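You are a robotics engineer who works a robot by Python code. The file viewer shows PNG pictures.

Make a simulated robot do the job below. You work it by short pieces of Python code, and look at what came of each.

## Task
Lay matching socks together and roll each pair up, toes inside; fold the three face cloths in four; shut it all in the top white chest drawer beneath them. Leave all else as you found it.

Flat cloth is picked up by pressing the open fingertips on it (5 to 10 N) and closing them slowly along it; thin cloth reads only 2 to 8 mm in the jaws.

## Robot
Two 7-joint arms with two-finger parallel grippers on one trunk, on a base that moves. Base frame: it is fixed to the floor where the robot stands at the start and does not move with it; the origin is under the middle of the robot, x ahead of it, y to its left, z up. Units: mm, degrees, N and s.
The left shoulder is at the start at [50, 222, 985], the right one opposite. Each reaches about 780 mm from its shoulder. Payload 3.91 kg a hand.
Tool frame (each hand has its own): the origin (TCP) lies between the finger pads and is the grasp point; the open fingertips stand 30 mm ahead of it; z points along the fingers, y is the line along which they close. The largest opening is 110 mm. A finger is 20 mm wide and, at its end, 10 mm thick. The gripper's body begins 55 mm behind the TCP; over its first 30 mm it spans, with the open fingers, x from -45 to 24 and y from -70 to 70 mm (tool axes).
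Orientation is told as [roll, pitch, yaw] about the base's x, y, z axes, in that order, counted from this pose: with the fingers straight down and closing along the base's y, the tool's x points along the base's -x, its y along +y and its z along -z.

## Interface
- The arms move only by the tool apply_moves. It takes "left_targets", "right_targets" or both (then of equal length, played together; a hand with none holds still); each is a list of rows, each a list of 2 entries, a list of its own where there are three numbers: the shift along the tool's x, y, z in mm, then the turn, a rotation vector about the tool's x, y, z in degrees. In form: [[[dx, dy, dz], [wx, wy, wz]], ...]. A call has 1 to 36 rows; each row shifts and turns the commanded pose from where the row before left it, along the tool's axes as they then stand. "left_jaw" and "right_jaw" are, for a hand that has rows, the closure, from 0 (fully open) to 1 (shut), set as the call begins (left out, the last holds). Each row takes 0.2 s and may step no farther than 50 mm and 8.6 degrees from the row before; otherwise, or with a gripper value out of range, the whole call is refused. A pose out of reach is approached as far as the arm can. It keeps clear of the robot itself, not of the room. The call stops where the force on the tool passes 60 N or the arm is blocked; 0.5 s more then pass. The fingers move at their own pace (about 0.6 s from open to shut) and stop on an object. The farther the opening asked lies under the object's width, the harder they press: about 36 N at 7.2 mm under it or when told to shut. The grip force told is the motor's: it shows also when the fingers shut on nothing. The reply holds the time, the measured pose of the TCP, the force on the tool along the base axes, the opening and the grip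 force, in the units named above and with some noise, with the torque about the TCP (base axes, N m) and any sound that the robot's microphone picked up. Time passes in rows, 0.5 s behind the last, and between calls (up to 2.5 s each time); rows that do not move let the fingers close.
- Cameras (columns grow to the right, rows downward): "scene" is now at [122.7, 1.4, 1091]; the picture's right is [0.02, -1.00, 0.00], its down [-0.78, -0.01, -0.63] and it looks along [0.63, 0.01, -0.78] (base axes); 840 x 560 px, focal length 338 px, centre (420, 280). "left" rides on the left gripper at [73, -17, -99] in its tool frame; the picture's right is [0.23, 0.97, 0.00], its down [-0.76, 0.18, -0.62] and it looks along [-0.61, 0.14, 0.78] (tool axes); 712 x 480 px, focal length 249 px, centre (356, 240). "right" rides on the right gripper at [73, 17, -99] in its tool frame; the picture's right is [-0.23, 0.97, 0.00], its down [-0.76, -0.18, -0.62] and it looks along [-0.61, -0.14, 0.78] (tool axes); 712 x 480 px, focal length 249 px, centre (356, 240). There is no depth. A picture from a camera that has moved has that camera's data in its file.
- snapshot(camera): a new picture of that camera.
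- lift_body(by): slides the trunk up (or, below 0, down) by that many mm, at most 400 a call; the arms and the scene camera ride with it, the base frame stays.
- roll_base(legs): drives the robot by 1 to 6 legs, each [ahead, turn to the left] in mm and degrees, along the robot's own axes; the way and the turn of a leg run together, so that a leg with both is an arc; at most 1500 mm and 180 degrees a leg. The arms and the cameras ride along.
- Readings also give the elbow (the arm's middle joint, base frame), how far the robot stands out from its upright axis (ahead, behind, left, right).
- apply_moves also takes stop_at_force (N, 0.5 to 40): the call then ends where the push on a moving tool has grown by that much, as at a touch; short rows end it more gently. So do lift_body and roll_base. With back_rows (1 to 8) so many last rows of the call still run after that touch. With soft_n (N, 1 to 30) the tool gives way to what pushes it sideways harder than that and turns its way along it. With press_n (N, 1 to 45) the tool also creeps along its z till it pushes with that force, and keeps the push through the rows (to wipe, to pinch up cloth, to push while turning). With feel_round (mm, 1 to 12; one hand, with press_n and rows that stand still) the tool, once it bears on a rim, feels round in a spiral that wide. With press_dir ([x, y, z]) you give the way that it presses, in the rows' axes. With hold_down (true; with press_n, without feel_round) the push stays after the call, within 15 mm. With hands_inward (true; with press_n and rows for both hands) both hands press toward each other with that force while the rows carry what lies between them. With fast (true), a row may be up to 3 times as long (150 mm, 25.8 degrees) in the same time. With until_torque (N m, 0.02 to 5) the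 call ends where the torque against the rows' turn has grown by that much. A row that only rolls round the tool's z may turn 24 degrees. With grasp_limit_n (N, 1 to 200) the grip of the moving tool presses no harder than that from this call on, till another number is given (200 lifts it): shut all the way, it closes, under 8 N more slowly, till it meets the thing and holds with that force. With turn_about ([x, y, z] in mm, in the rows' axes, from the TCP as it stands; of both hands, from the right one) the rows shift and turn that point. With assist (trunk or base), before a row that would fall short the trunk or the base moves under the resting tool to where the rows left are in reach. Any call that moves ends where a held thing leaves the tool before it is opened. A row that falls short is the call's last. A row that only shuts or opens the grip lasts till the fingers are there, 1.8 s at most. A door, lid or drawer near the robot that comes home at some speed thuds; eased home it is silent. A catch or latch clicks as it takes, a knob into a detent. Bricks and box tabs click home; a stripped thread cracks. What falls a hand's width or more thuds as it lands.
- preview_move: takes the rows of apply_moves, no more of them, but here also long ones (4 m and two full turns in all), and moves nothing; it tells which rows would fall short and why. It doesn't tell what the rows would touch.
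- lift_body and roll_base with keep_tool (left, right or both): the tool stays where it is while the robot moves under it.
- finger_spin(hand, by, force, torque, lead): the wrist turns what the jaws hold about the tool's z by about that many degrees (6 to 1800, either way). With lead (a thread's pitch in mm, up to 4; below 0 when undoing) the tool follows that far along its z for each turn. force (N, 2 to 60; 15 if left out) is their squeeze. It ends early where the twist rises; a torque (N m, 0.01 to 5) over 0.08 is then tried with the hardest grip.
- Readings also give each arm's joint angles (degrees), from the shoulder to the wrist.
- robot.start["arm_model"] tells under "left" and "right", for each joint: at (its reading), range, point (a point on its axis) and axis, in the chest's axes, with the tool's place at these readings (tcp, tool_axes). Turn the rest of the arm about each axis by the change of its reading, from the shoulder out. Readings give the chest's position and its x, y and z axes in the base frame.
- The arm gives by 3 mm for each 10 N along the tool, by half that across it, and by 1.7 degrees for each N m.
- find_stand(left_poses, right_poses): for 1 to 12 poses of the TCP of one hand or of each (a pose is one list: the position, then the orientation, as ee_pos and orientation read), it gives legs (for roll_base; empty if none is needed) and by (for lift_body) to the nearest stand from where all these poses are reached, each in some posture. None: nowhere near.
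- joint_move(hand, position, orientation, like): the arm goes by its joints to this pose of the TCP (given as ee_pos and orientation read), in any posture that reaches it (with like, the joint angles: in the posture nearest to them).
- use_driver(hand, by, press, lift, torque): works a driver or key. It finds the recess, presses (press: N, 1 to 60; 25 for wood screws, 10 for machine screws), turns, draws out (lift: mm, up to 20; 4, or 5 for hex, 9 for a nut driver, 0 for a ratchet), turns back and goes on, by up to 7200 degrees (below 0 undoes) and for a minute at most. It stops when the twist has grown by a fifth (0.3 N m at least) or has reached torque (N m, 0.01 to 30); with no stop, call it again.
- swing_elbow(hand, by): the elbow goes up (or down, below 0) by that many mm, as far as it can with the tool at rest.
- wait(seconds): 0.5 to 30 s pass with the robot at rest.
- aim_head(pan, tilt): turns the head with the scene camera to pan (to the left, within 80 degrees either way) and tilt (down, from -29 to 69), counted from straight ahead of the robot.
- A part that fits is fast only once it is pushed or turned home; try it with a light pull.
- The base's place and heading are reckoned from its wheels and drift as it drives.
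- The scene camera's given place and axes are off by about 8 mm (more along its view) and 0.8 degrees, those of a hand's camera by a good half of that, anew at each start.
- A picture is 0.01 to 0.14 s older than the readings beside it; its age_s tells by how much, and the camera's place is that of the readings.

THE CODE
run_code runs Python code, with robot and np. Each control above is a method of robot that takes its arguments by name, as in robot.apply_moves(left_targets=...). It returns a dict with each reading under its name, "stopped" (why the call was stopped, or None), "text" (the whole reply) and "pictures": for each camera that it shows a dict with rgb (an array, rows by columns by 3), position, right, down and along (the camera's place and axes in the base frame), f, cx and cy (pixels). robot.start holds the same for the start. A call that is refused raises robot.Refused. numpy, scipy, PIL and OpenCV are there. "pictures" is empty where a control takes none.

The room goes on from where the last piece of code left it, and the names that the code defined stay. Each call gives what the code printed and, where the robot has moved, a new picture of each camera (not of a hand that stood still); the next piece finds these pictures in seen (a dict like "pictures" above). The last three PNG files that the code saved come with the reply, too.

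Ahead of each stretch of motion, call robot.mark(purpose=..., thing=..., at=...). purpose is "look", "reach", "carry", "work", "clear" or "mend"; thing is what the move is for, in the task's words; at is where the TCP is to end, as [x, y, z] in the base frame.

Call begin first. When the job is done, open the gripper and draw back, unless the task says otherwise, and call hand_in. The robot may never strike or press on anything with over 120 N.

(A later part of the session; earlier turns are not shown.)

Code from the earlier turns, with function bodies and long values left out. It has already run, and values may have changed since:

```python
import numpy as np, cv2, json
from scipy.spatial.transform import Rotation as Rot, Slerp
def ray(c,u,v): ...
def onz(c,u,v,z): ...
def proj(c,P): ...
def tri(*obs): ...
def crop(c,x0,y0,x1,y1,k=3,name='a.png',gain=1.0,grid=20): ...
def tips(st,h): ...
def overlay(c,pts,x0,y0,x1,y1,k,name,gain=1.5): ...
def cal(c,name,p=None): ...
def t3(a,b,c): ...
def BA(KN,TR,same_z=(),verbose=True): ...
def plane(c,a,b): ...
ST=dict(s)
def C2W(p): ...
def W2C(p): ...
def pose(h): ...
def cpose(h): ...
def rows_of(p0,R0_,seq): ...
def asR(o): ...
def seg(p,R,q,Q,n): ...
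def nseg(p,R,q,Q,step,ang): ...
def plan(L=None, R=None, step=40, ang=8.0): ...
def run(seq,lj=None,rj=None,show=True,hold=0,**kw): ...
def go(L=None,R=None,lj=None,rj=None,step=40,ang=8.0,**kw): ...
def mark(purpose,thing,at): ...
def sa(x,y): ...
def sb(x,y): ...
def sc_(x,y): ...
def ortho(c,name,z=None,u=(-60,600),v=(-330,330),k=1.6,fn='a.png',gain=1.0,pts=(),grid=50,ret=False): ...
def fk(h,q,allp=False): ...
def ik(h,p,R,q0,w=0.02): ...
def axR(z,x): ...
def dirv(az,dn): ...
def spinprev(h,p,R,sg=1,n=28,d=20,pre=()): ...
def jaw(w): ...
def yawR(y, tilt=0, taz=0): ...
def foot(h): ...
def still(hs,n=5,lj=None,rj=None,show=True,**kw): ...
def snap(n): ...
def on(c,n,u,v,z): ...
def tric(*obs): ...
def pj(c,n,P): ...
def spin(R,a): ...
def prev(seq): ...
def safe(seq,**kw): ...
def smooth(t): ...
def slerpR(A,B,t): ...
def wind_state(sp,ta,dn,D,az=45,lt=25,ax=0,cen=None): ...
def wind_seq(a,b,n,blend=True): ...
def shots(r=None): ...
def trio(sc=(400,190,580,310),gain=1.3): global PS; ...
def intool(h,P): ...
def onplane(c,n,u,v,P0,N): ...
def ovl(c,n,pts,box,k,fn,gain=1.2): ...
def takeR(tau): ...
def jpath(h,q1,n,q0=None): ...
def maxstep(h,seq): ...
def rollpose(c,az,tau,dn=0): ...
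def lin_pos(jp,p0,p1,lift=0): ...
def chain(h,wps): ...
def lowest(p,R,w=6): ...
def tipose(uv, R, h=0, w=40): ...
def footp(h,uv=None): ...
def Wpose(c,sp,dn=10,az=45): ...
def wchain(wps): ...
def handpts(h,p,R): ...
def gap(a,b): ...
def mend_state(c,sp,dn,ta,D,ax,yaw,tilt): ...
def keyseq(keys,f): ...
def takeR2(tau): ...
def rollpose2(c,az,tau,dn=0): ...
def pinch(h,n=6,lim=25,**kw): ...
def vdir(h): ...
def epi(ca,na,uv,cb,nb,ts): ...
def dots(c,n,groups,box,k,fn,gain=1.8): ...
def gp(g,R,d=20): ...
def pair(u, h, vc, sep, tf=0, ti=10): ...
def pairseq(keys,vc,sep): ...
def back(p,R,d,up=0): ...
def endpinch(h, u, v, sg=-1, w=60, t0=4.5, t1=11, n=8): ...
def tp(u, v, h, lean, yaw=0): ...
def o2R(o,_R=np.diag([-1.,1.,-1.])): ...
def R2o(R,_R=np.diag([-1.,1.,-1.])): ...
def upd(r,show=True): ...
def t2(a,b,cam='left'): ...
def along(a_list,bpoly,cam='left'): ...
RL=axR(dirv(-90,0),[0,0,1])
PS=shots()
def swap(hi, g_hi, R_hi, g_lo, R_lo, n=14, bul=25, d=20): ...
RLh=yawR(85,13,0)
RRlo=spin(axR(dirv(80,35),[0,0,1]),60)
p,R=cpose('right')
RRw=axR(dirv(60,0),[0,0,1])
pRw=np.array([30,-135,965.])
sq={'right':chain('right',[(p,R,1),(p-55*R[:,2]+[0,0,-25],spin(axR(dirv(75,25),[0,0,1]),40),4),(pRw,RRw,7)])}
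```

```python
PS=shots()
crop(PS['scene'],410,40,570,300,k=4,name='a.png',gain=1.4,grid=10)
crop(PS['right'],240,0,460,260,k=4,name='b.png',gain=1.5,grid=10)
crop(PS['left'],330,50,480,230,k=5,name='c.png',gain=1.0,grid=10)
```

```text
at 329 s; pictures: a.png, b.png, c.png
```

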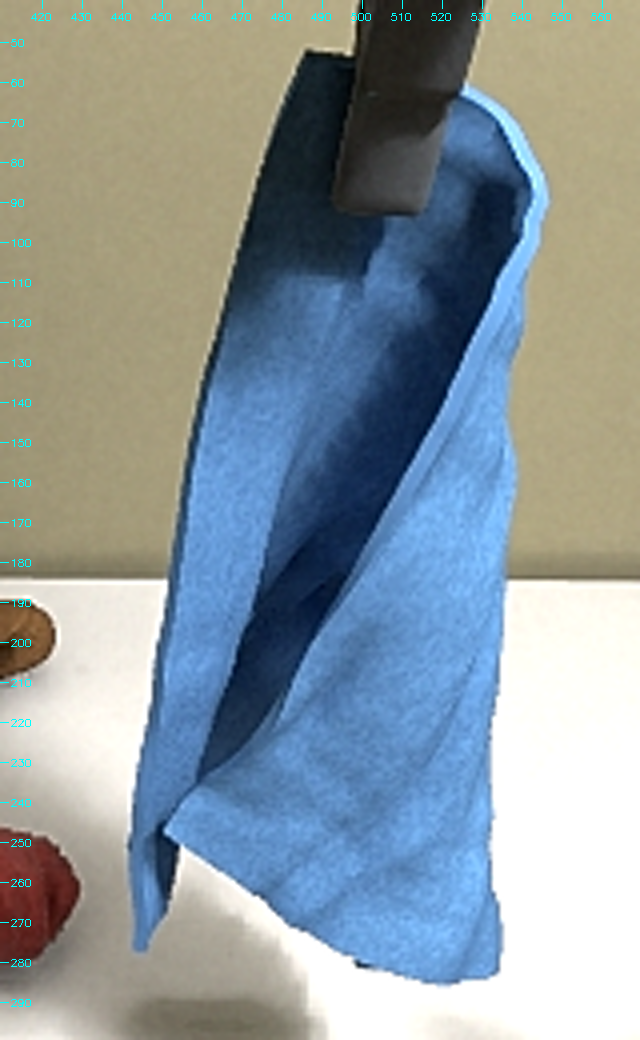

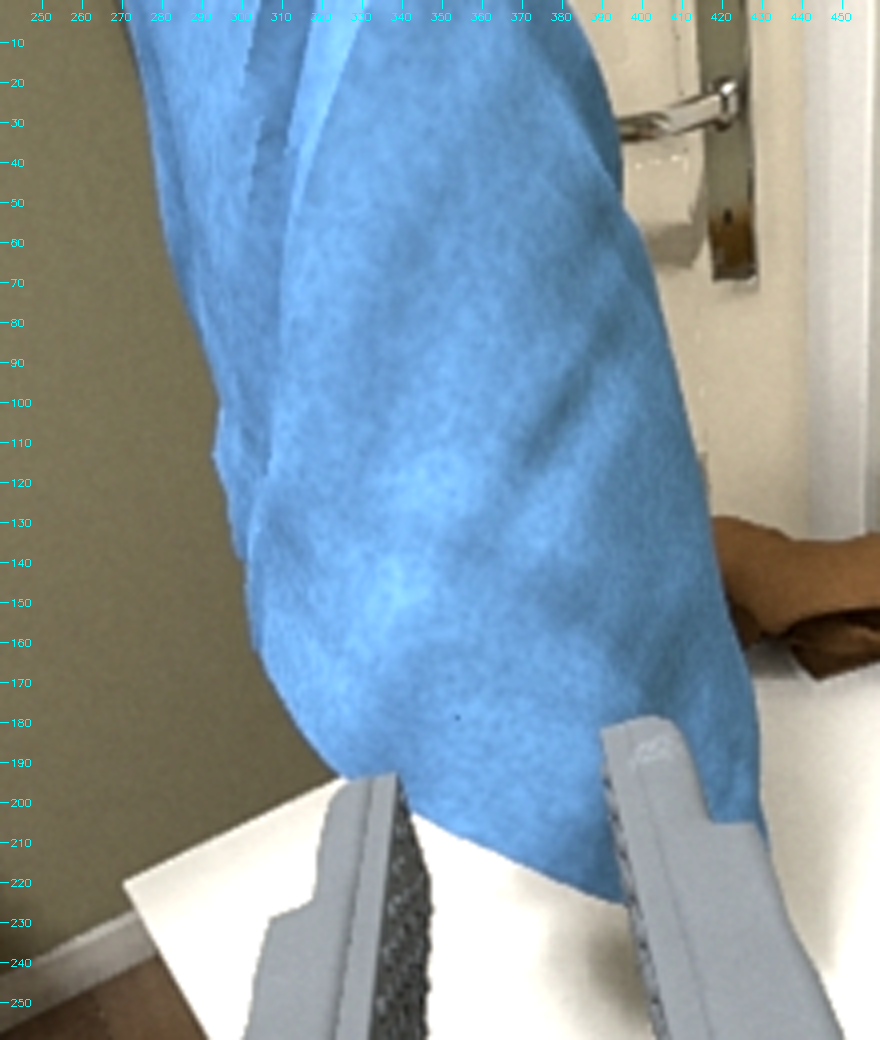

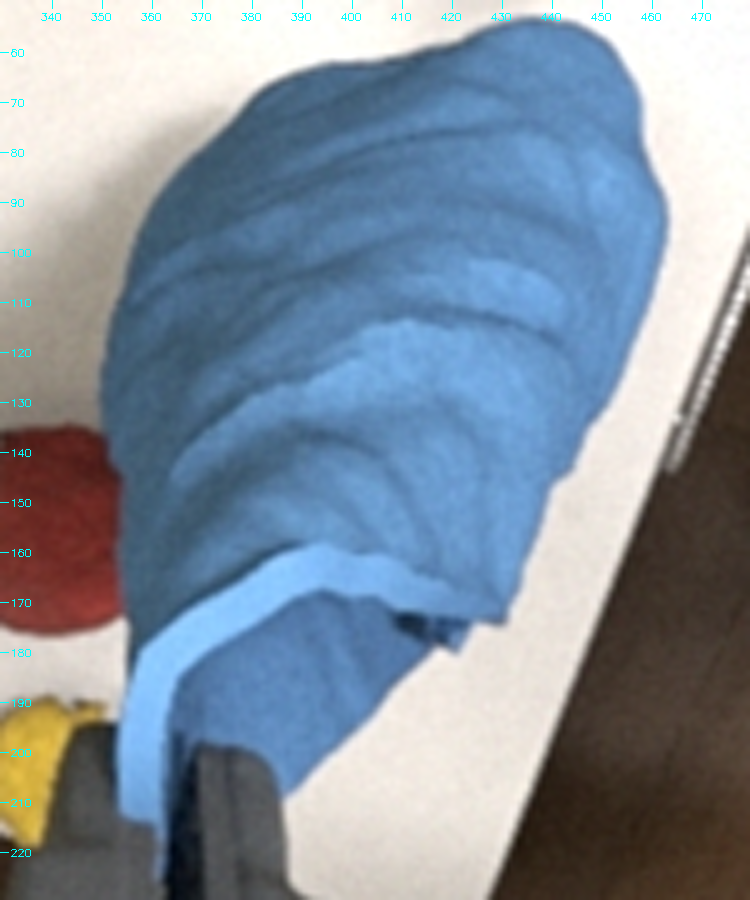

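```python
Sc,Lf,Rt=PS['scene'],PS['left'],PS['right']
for b in[(430.5,174),(421,180),(444,143)]:
    t2((450.5,247),b);t2((444,277),b)
for b in[(293,113),(299,138),(304,162)]:
    t2((450.5,247),b,'right');t2((444,277),b,'right')
along([(460,253),(470,260),(485,271)],[(430.5,174),(440,147),(448,132),(458,112),(463,92)])
```

```text
(450.5, 247) (430.5, 174) [ 59.5  49.3 992.2] [6.5, 6.5]
(444, 277) (430.5, 174) [ 52.2  60.  948.8] [1.1, 1.1]
(450.5, 247) (421, 180) [ 65.7  54.1 989.8] [0.6, 0.6]
(444, 277) (421, 180) [ 58.8  65.4 946.3] [5.7, 5.7]
(450.5, 247) (444, 143) [ 59.7  32.1 984.8] [23.9, 23.9]
(444, 277) (444, 143) [ 52.7  40.7 937.3] [21.0, 21.0]
(450.5, 247) (293, 113) [ 63.   54.9 991.8] [0.8, 0.8]
(444, 277) (293, 113) [ 50.   60.5 979.5] [17.5, 17.5]
(450.5, 247) (299, 138) [ 66.4  53.9 975. ] [10.2, 10.2]
(444, 277) (299, 138) [ 54.2  61.  960.7] [8.7, 8.7]
(450.5, 247) (304, 162) [ 68.7  51.6 958.4] [20.2, 20.2]
(444, 277) (304, 162) [ 57.5  60.4 941.6] [1.0, 1.0]
(460, 253) [430.5 174. ] (array([ 56.9,  43.8, 989.2]), [0.2, 0.2])
(470, 260) [435.5 159.8] (array([ 55.5,  30.4, 978.2]), [0.2, 0.2])
(485, 271) [443.8 139.9] (array([ 51.7,  10.7, 962.5]), [0.0, 0.0])
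at 329 s; pictures: none, as the robot has not moved
```

```python
for g,yw,ln,az in[((110,10,1140),200,25,210),((90,20,1130),200,20,210),((110,10,1140),200,12,210),((110,10,1140),200,15,240),((110,10,1140),200,0,0)]:
    Rg=yawR(yw,ln,az);sq={'left':chain('left',[(*gp(g,Rg),16)])}
    print(g,yw,ln,az,prev(sq),ik('left',*gp(g,Rg),ST['left_joint angles']))
```

```text
(110, 10, 1140) 200 25 210 True (array([ 121.7,  -13.6, -135.1,   36.2,   -7.7,   99.8,   58.8]), np.float64(0.0162810593991871), np.float64(0.007688609452903571))
(90, 20, 1130) 200 20 210 True (array([ 132.4,  -11.9, -142.1,   54.9,   -1.8,   88.1,   56.6]), np.float64(0.006453434846661203), np.float64(0.004821443661411882))
(110, 10, 1140) 200 12 210 True (array([ 131.9,  -15.7, -141.4,   48. ,   -7.7,   89.4,   58.7]), np.float64(0.008098846301017192), np.float64(0.00533315942815328))
(110, 10, 1140) 200 15 240 True (array([ 136.8,  -11.5, -142.8,   58.8,   -2.5,   78.2,   55.7]), np.float64(0.004607978940230517), np.float64(0.004368176071574183))
(110, 10, 1140) 200 0 0 True (array([ 140.6,  -19.6, -145.7,   56.8,   -8.3,   80.7,   59.8]), np.float64(0.0050476384200910055), np.float64(0.004651612536552791))
at 332 s; pictures: scene, right
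```

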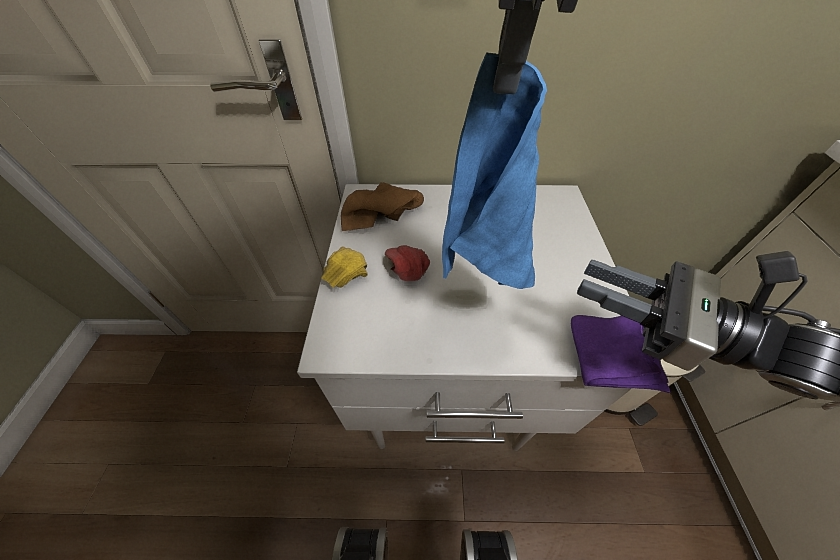

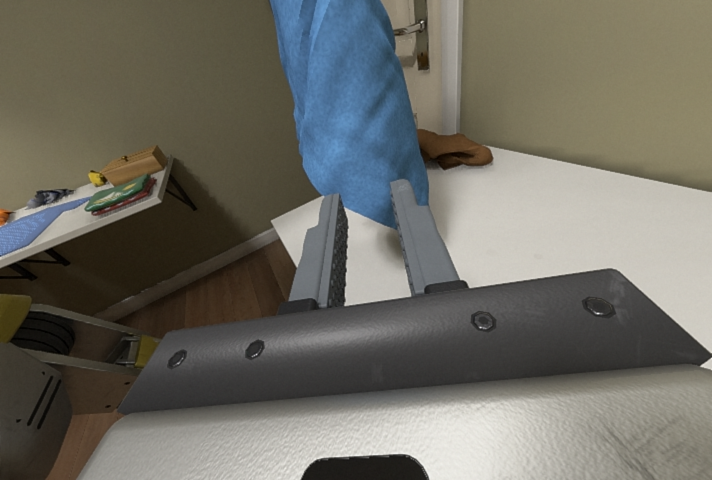

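```python
Rg=yawR(200,25,210);sq={'left':chain('left',[(*gp((110,15,1148),Rg),18)])}
mark('work','blue face cloth',sq['left'][-1][0])
safe(sq,hold=3)
```

```text
t 336.5 stopped None
  left c [ 118.1   18.9 1165.9] o [   4.7  -24.9 -161.1] F [0.2, 0.6, 0.3] open 3.1 gf 22.7 q [119, -10, -122, 35, -20, 102, 63]
  right c [  29.4 -135.7  964.1] o [ 60.1  89.7 -59.9] F [-3.0, -0.8, 1.9] open 26.4 gf 0.1 q [30, 82, -70, 114, 26, 38, -149]
at 336 s; pictures: scene, left
```

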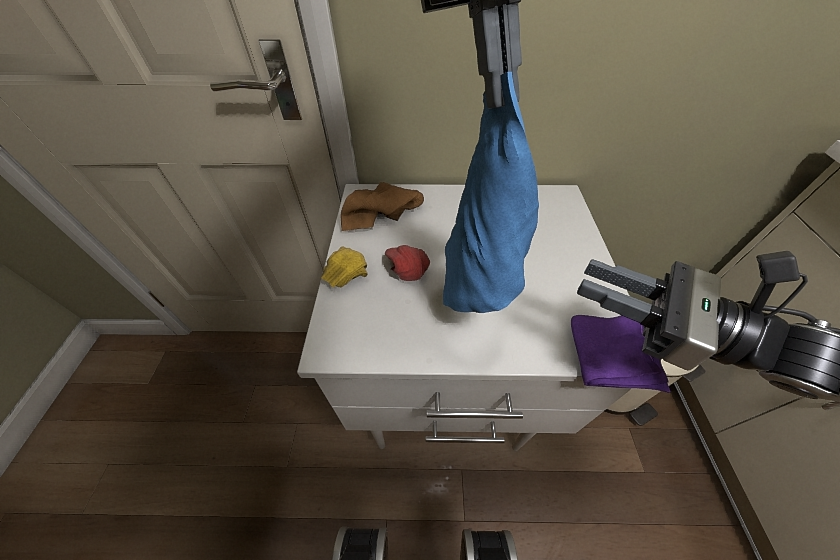

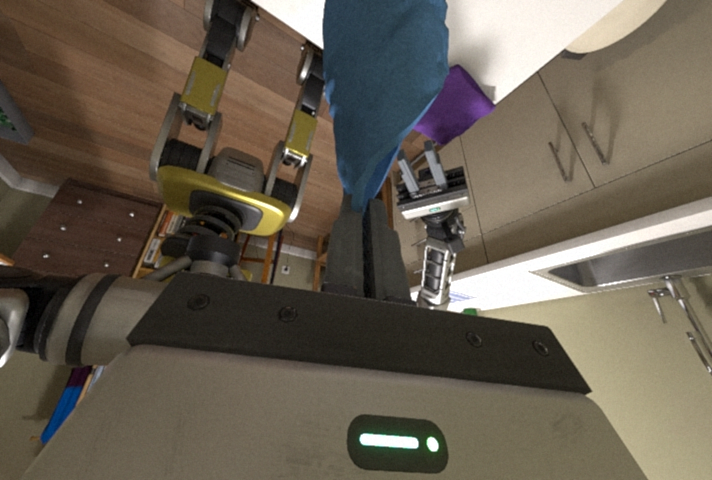

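```python
PS=shots()
crop(PS['scene'],410,40,590,320,k=4,name='a.png',gain=1.4,grid=10)
crop(PS['right'],240,0,460,260,k=4,name='b.png',gain=1.5,grid=10)
crop(PS['left'],280,80,480,300,k=4,name='c.png',gain=1.0,grid=10)
```

```text
at 338 s; pictures: a.png, b.png, c.png
```

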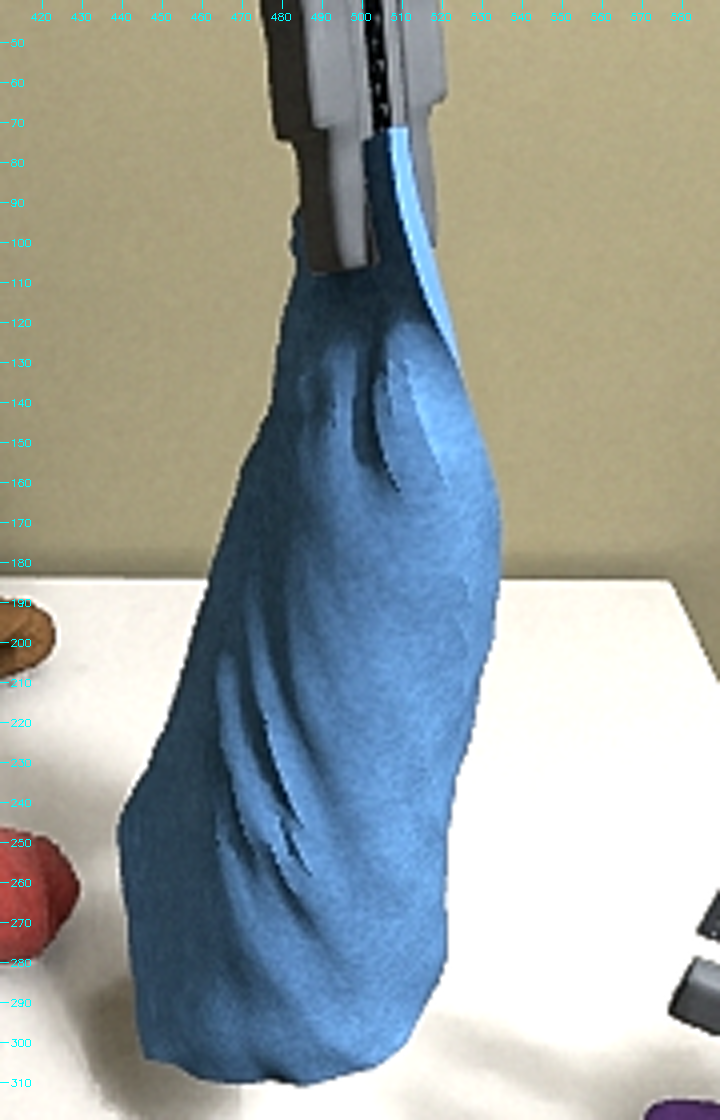

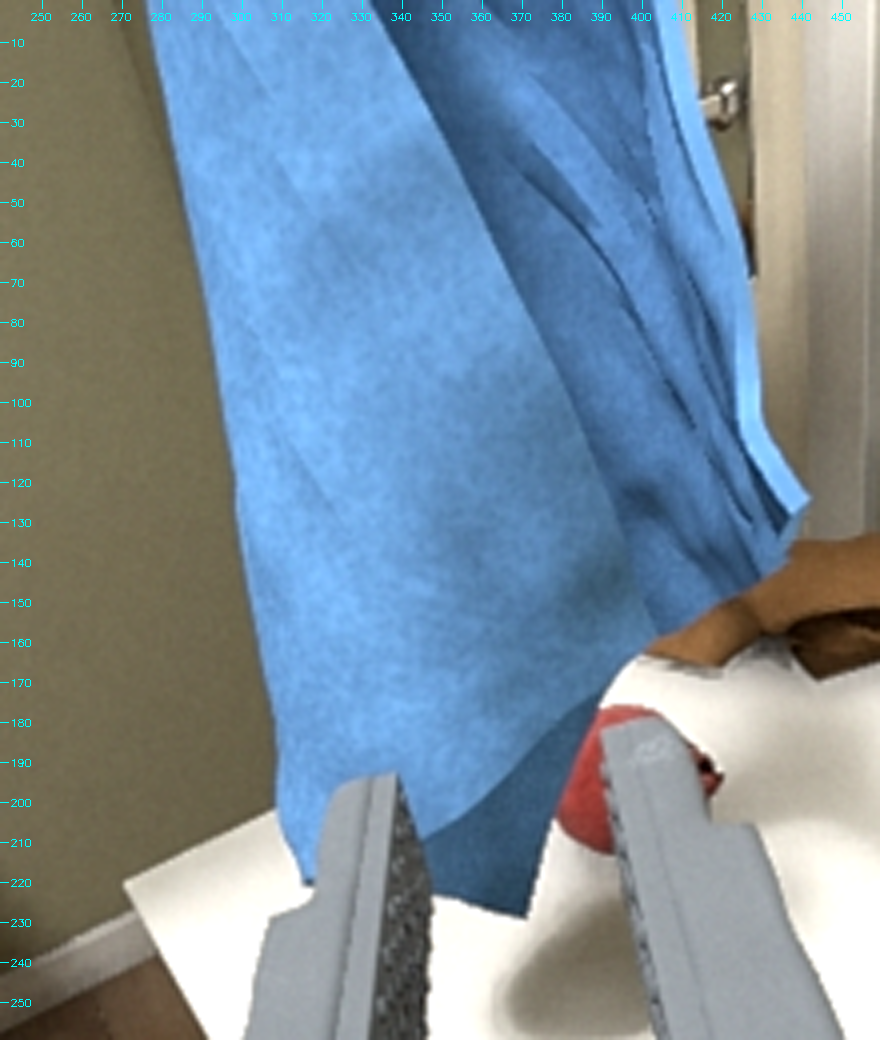

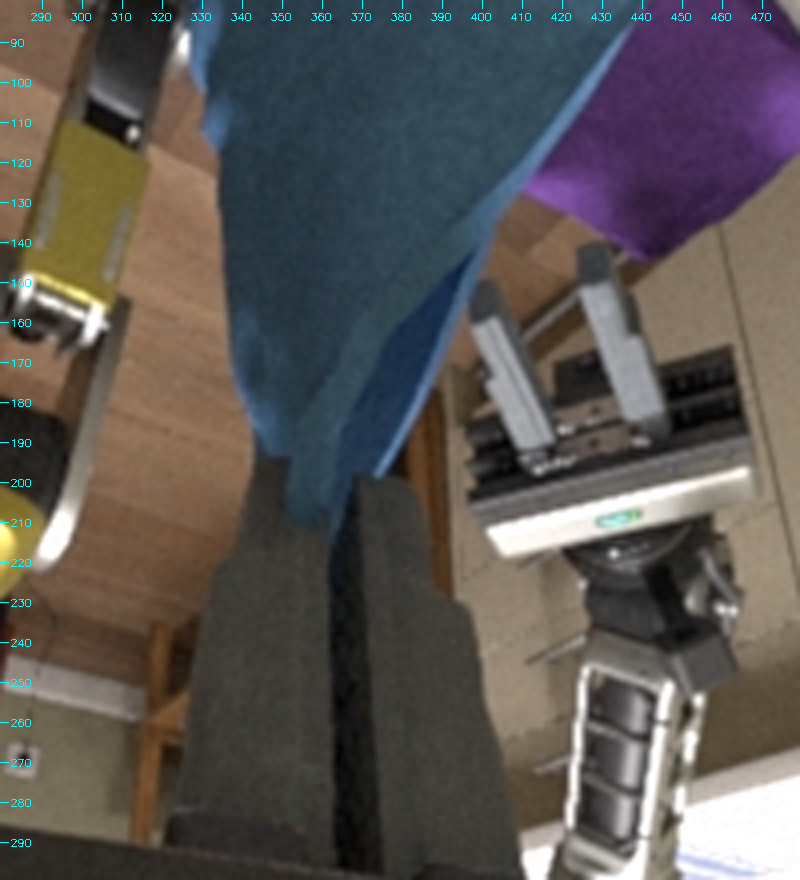

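```python
PS=shots()
crop(PS['left'],300,0,500,200,k=5,name='a.png',gain=1.3,grid=10)
crop(PS['right'],340,0,480,200,k=5,name='b.png',gain=1.4,grid=10)
Sc,Lf,Rt=PS['scene'],PS['left'],PS['right']
for uv in[(442,125),(403,160)]:
    for P in epi(Rt,'right',uv,Lf,'left',[200,220,240,260,280,300]): print(uv,P,pj(Lf,'left',P),pj(Sc,'scene',P))
```

```text
(442, 125) [124.3 -81.  974.1] [448.8  95.2] [548.9 224.9]
(442, 125) [137.7 -67.4 968.1] [449.9  72.5] [535.6 221.6]
(442, 125) [151.1 -53.8 962.2] [451.1  47. ] [523.  218.4]
(442, 125) [164.5 -40.1 956.2] [452.5  18.2] [511.2 215.5]
(442, 125) [177.9 -26.5 950.3] [454.1 -14.8] [499.9 212.7]
(442, 125) [191.2 -12.9 944.4] [455.9 -52.7] [489.2 210. ]
(403, 160) [ 98.2 -67.6 956. ] [419.   97.5] [539.3 248.2]
(403, 160) [109.  -52.6 948.2] [415.5  77.1] [525.3 246.5]
(403, 160) [119.7 -37.7 940.4] [411.7  54.9] [512.  244.8]
(403, 160) [130.5 -22.7 932.7] [407.5  30.6] [499.5 243.3]
(403, 160) [141.3  -7.7 924.9] [402.9   3.6] [487.6 241.9]
(403, 160) [152.    7.2 917.2] [397.8 -26.2] [476.3 240.5]
at 340 s; pictures: a.png, b.png
```

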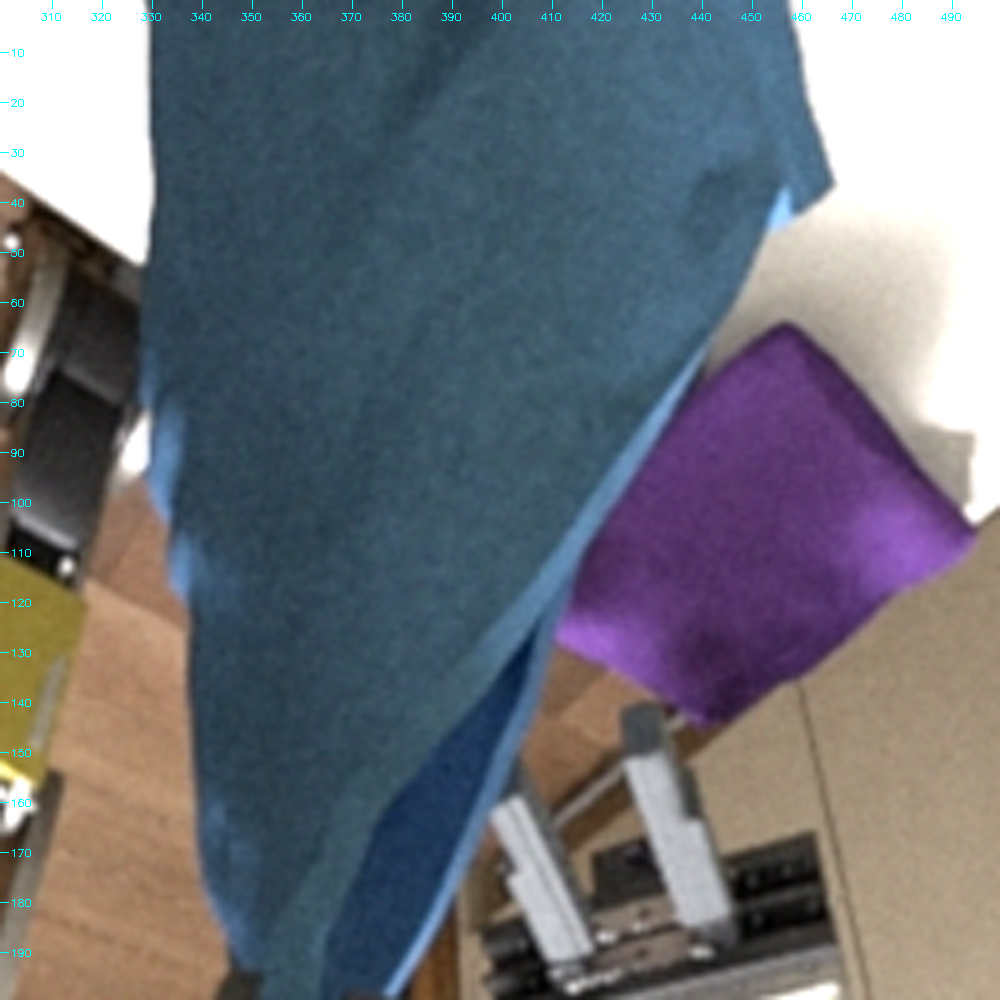

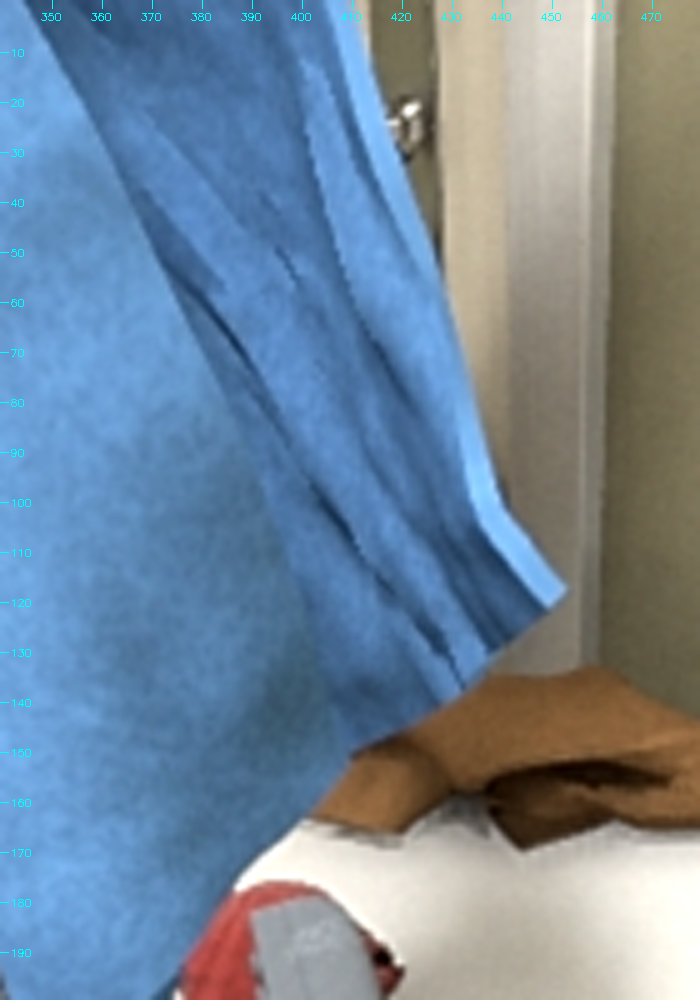

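```python
print(tric((Rt,'right',451,119),(Lf,'left',457,38)),tric((Rt,'right',451,119),(Lf,'left',466,36)),tric((Rt,'right',410,150),(Lf,'left',466,36)))
upd(robot.wait(seconds=1.5),False)
PS=shots();Sc,Lf,Rt=PS['scene'],PS['left'],PS['right']
crop(PS['left'],380,0,500,130,k=7,name='a.png',gain=1.3,grid=10)
crop(PS['right'],340,0,480,200,k=5,name='b.png',gain=1.4,grid=10)
crop(PS['scene'],470,150,570,300,k=6,name='c.png',gain=1.4,grid=10)
```

```text
(array([159.8, -52.9, 963.5]), [1.6, 1.6]) (array([162.7, -55. , 964.1]), [2.0, 2.0]) (array([144.8, -50.7, 950. ]), [21.1, 21.1])
at 342 s; pictures: scene, a.png, b.png, c.png
```

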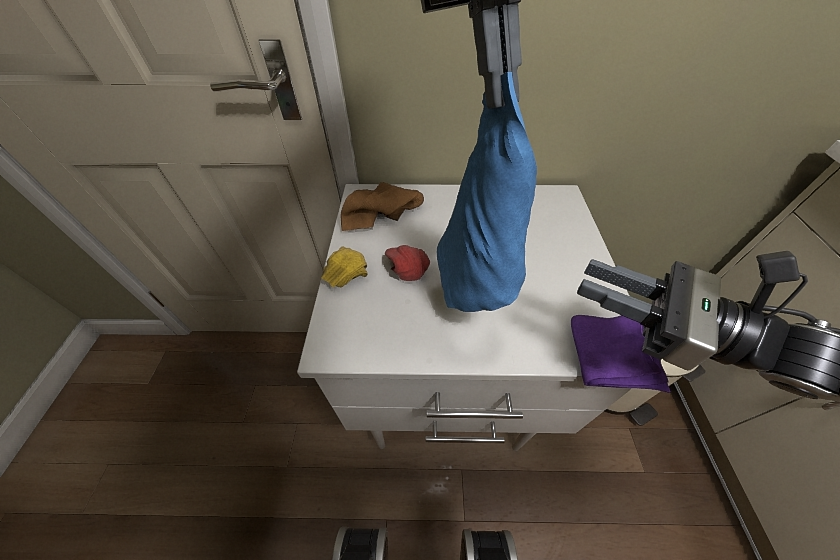

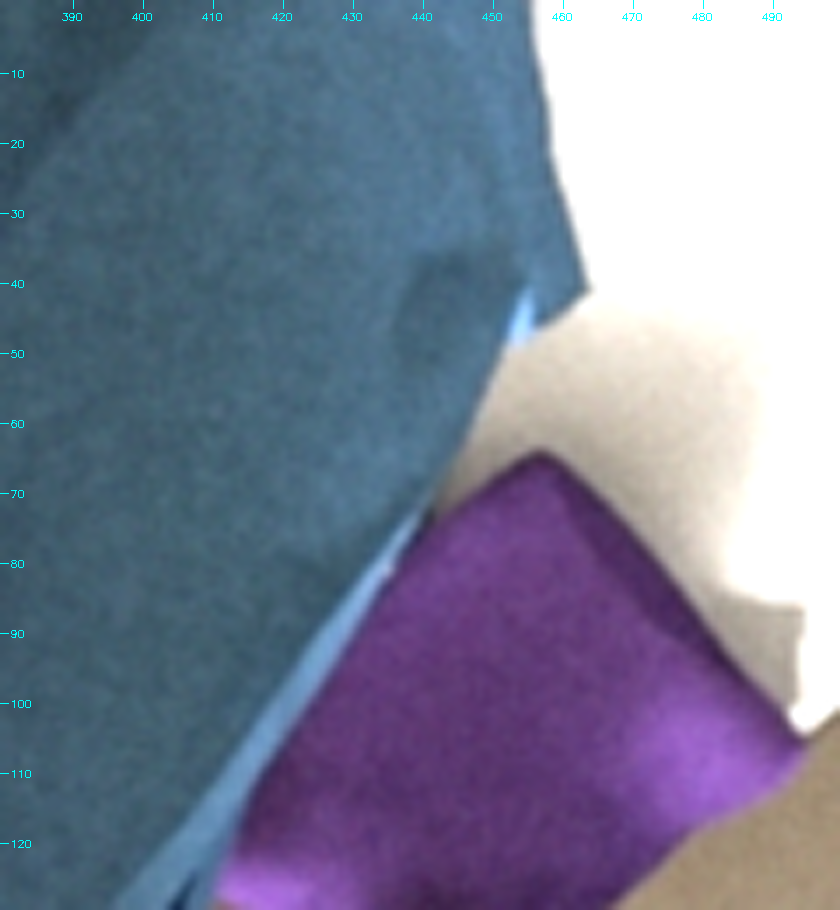

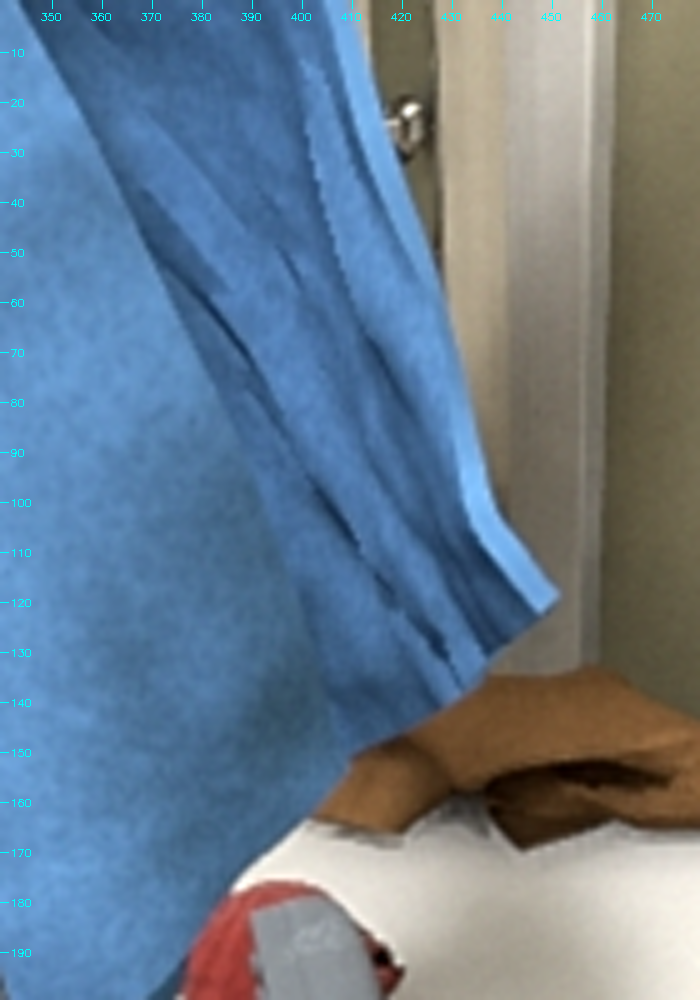

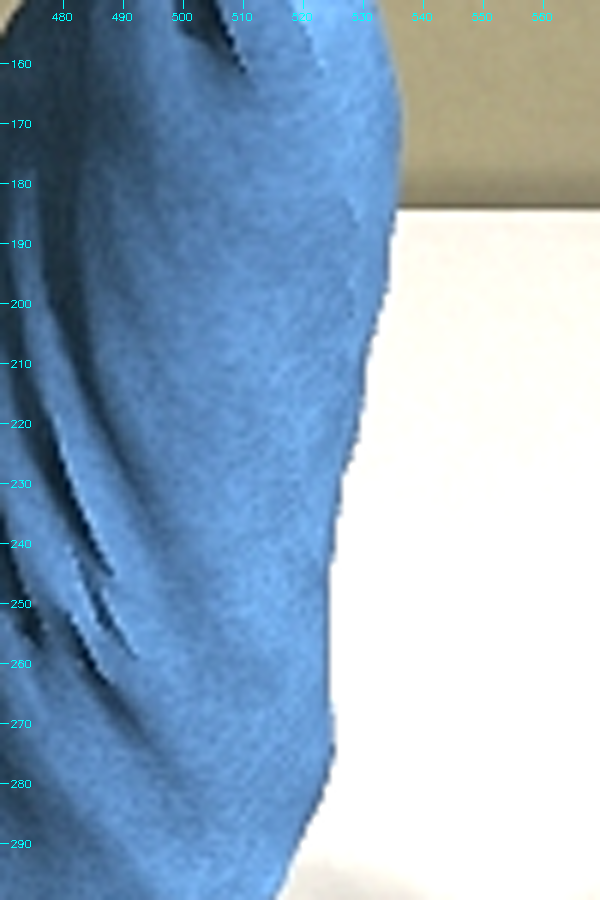

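```python
def along2(ca,a_list,cb,bpoly):
    B=np.concatenate([np.linspace(p,q,20) for p,q in zip(np.array(bpoly,float)[:-1],np.array(bpoly,float)[1:])])
    for a in a_list:
        res=[tric((PS[ca],ca,*a),(PS[cb],cb,*b)) for b in B];i=int(np.argmin([r[1][0] for r in res]));print(a,B[i],res[i])
print(tric((Rt,'right',450,120),(Lf,'left',463.5,41)))
along2('right',[(443,126),(437,132),(430,138)],'left',[(463.5,41),(458,20),(455,0),(452,-30)])
along2('right',[(444,111),(437,102),(431,75),(422,45),(412,20)],'left',[(463.5,41),(456,45),(451,50),(441,70),(425,93),(405,122),(380,160)])
for P in epi(Rt,'right',(409,150),Lf,'left',[220,240,260]): print(P,pj(Sc,'scene',P))
```

```text
(array([159.4, -56.6, 964.3]), [1.7, 1.7])
(443, 126) [454.5  -4.7] (array([174.2, -31.5, 951.1]), [0.0, 0.0])
(437, 132) [452.2 -28.4] (array([179.8, -20.3, 942.8]), [1.9, 1.9])
(430, 138) [452. -30.] (array([177. , -18.5, 938.7]), [5.7, 5.7])
(444, 111) [455.5  45.5] (array([156. , -51.2, 971.4]), [0.0, 0.0])
(437, 102) [450.5  51.1] (array([152.7, -47.1, 979. ]), [0.0, 0.0])
(431, 75) [449.4  53.2] (array([155.8, -37.9, 997.4]), [0.0, 0.0])
(422, 45) [445.7  60.5] (array([ 156.2,  -28.9, 1017.7]), [0.0, 0.0])
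(412, 20) [439.3  72.4] (array([ 153.1,  -22.7, 1034.1]), [0.1, 0.1])
[115.  -53.9 954.6] [526.5 240. ]
[126.3 -39.1 947.4] [513.3 238. ]
[137.6 -24.2 940.3] [500.8 236.1]
at 342 s; pictures: none, as the robot has not moved
```

```python
RR=axR(dirv(63,22),[-0.08,0.47,0.88]);pg=np.array([156,-47,977.])-2*RR[:,2]
sq={'right':chain('right',[(pg-75*RR[:,2]+[-12,0,-4],slerpR(cpose('right')[1],RR,.8),5),(pg-42*RR[:,2],RR,3)])}
print(prev({'right':sq['right']+[(pg,RR)]}))
mark('reach','blue face cloth',pg)
safe(sq,rj=jaw(28))
PS=shots();Sc,Lf,Rt=PS['scene'],PS['left'],PS['right']
crop(PS['left'],380,0,520,150,k=6,name='a.png',gain=1.3,grid=10)
crop(PS['right'],280,80,460,280,k=5,name='b.png',gain=1.4,grid=10)
```

```text
True
t 344.7 stopped None
  left c [ 118.1   19.  1165.8] o [   4.7  -24.8 -161.1] F [0.2, 0.7, 0.3] open 3.1 gf 22.2 q [119, -10, -122, 36, -20, 102, 63]
  right c [138.5 -83.6 994. ] o [ 35.   62.8 -78.5] F [0.7, 0.3, -0.4] open 26.4 gf 0.0 q [75, 66, -92, 104, -34, 24, -90]
at 345 s; pictures: scene, right, a.png, b.png
```

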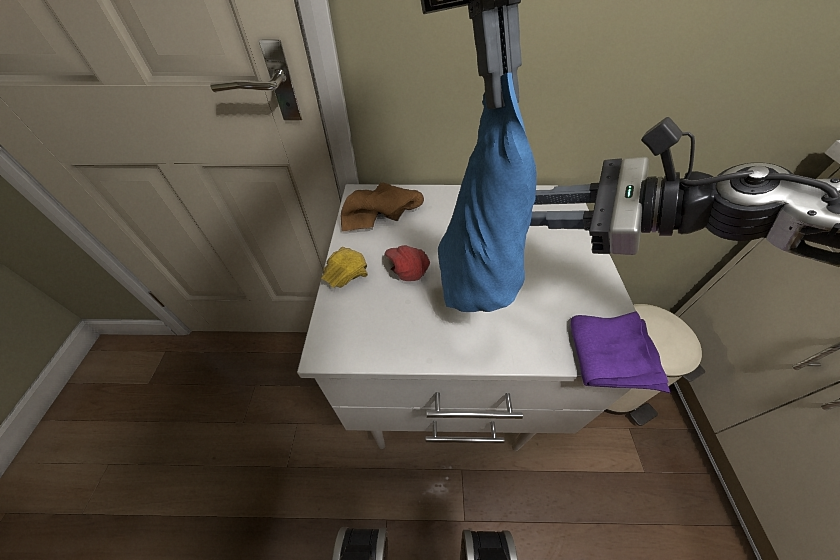

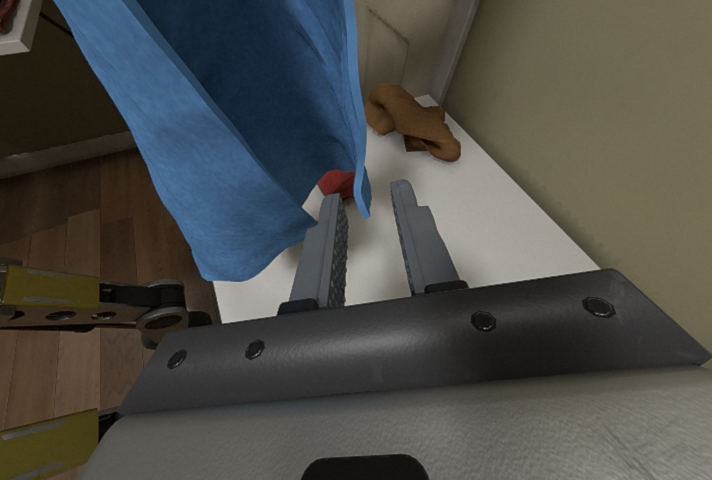

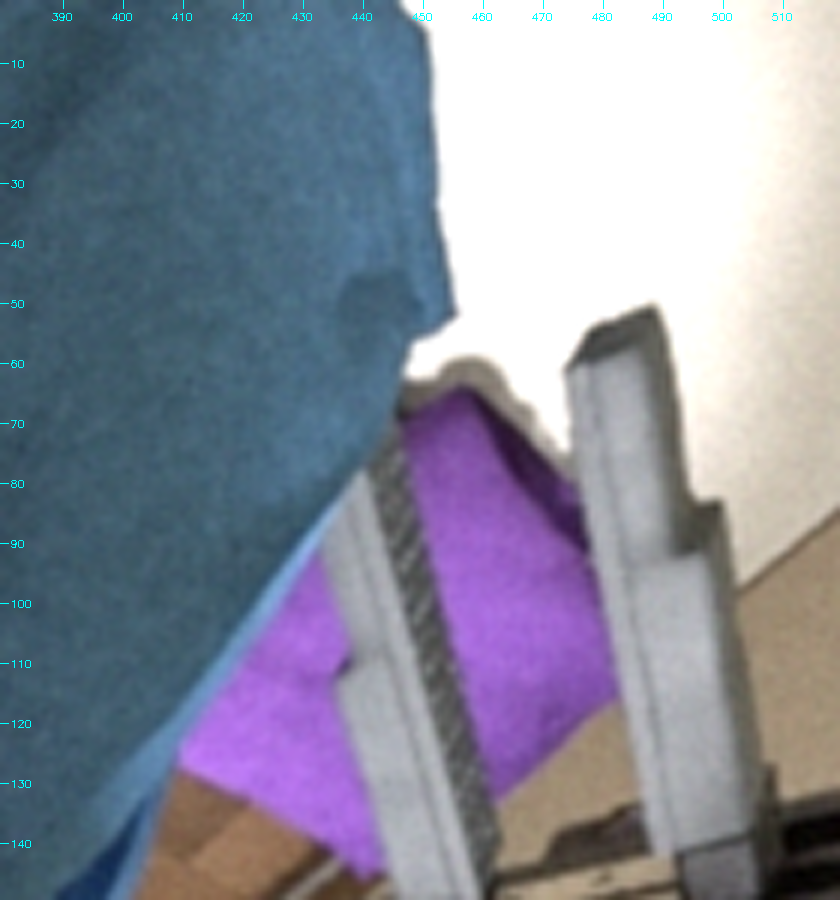

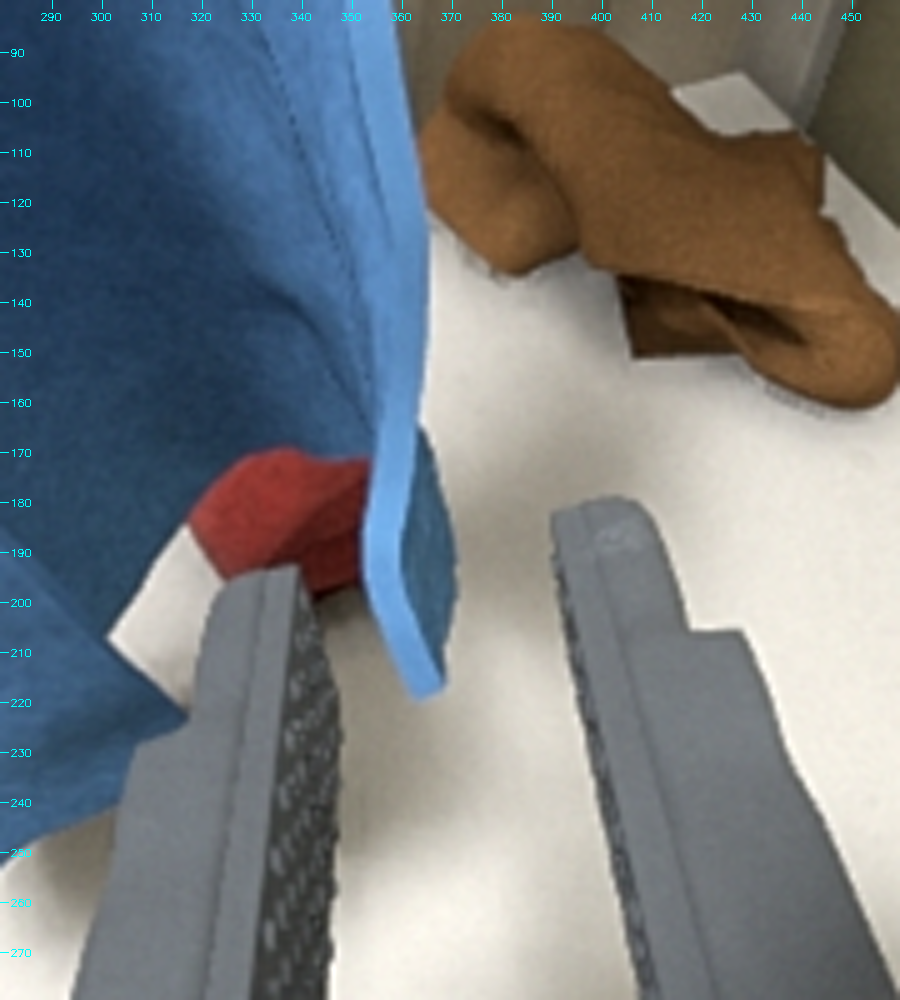

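```python
P,e=tric((Rt,'right',365,218),(Lf,'left',455.5,52));print(P,e,intool('right',P))
P2,e=tric((Rt,'right',356,192),(Lf,'left',448,57));print(P2,e,intool('right',P2))
q=intool('right',P);p,R=cpose('right')
assert abs(q[1])<10 and 30<q[2]<55 and -25<q[0]<-5
pg=p+R@np.array([q[0]+14,q[1]-1,q[2]-3])
safe({'right':chain('right',[(pg,R,4)])},show=False)
PS=shots();crop(PS['right'],280,80,460,300,k=4,name='b.png',gain=1.4,grid=10)
r=still(['right'],4,rj=1,grasp_limit_n=25)
```

```text
[150.2 -58.  965.5] [1.4, 1.4] [-14.9  -5.6  36.7]
[147.7 -48.1 980.1] [1.2, 1.2] [ 2.7 -7.3 38.5]
t 348.5 stopped None
  left c [ 118.    18.9 1165.9] o [   4.7  -24.8 -161.1] F [0.2, 0.8, 0.4] open 3.1 gf 22.4 q [119, -10, -122, 36, -20, 102, 63]
  right c [146.2 -53.9 978.4] o [ 35.2  62.8 -78.4] F [-0.5, -0.4, 0.0] open 3.1 gf 22.1 q [74, 60, -94, 103, -36, 19, -89]
at 349 s; pictures: scene, right, b.png
```

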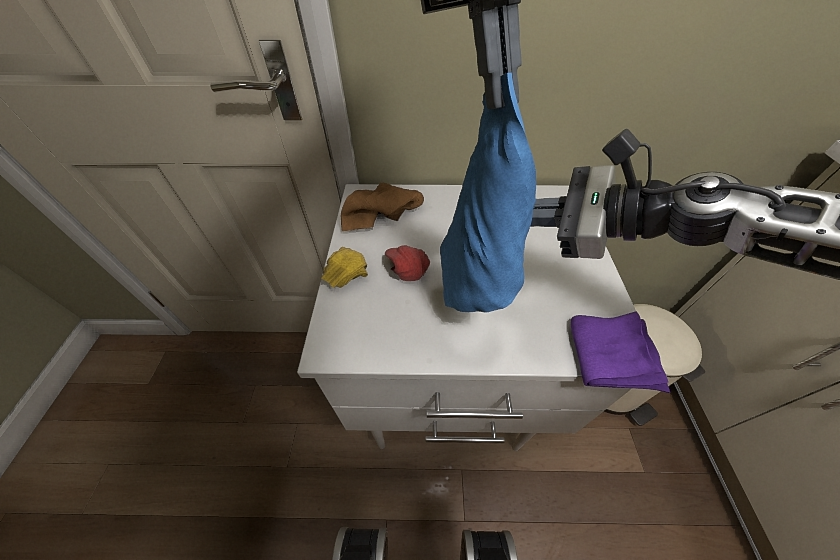

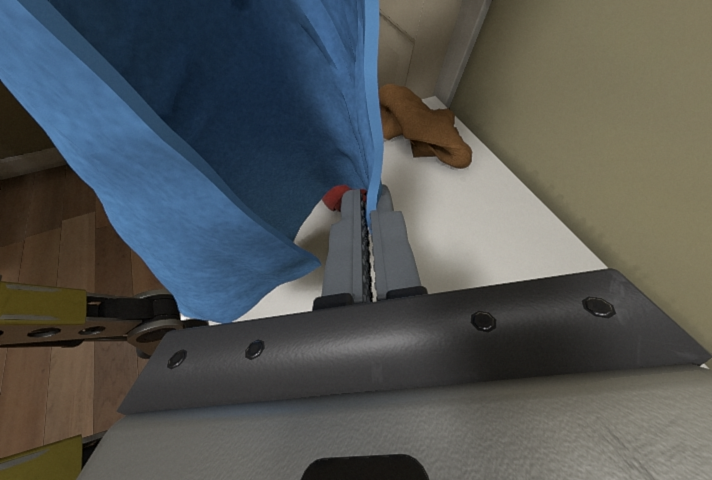

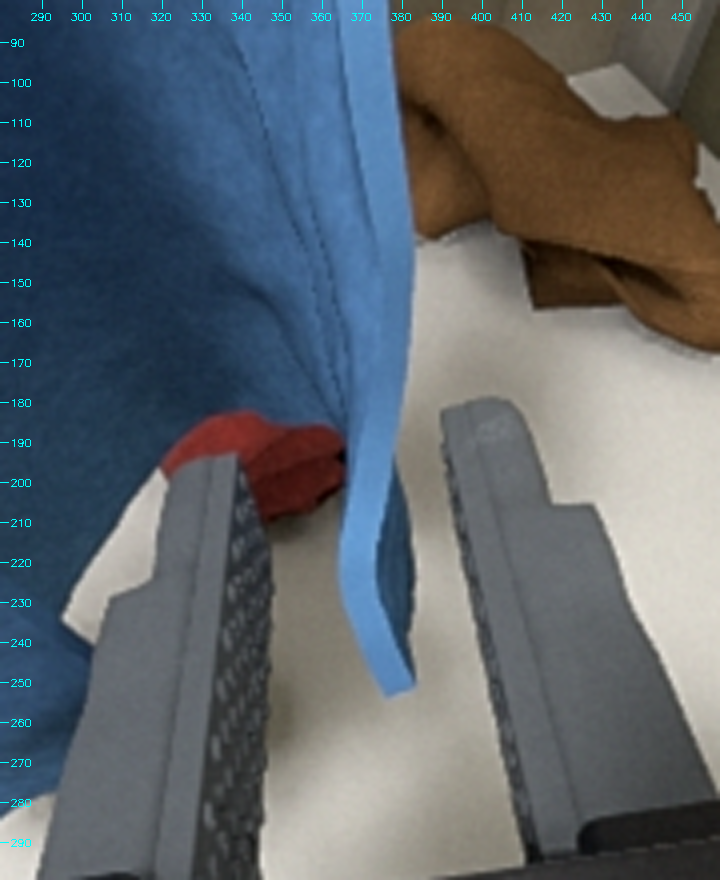

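```python
VC,SEP=-12,212
l,r_=pair(-20,250,VC,SEP,0,8)
gl=l[0]+20*l[1][:,2];gr=r_[0]+20*r_[1][:,2]
sq=swap('right',gr,r_[1],gl,l[1],n=20,bul=25)
print(maxstep('right',sq['right']),maxstep('left',sq['left']),[int(gap(a,b)) for a,b in zip(sq['left'],sq['right'])],[int(np.linalg.norm(a[0]-b[0])) for a,b in zip(sq['left'],sq['right'])])
mark('carry','blue face cloth',r_[0])
safe(sq,hold=2)
```

```text
(np.float64(11.075970837119302), np.float64(3.0725402001836195)) (np.float64(13.26747986785853), np.float64(5.646713315289623)) [86, 89, 92, 94, 97, 101, 105, 104, 102, 100, 100, 101, 92, 83, 76, 69, 64, 58, 54, 51] [204, 205, 206, 208, 209, 210, 211, 212, 212, 213, 214, 215, 215, 216, 217, 217, 218, 219, 219, 220]
t 353.4 stopped None
  left c [ -20.6   95.8 1060.2] o [-0.1  8.6 90. ] F [2.4, -7.6, 0.8] open 3.1 gf 22.0 q [124, 23, -110, 117, -63, 64, -5]
  right c [ -19.9 -121.1 1060.9] o [  0.    8.2 -90.1] F [-2.4, 7.4, -2.2] open 2.9 gf 22.7 q [133, 60, -122, 128, -66, 76, -30]
at 353 s; pictures: scene, right, left
```

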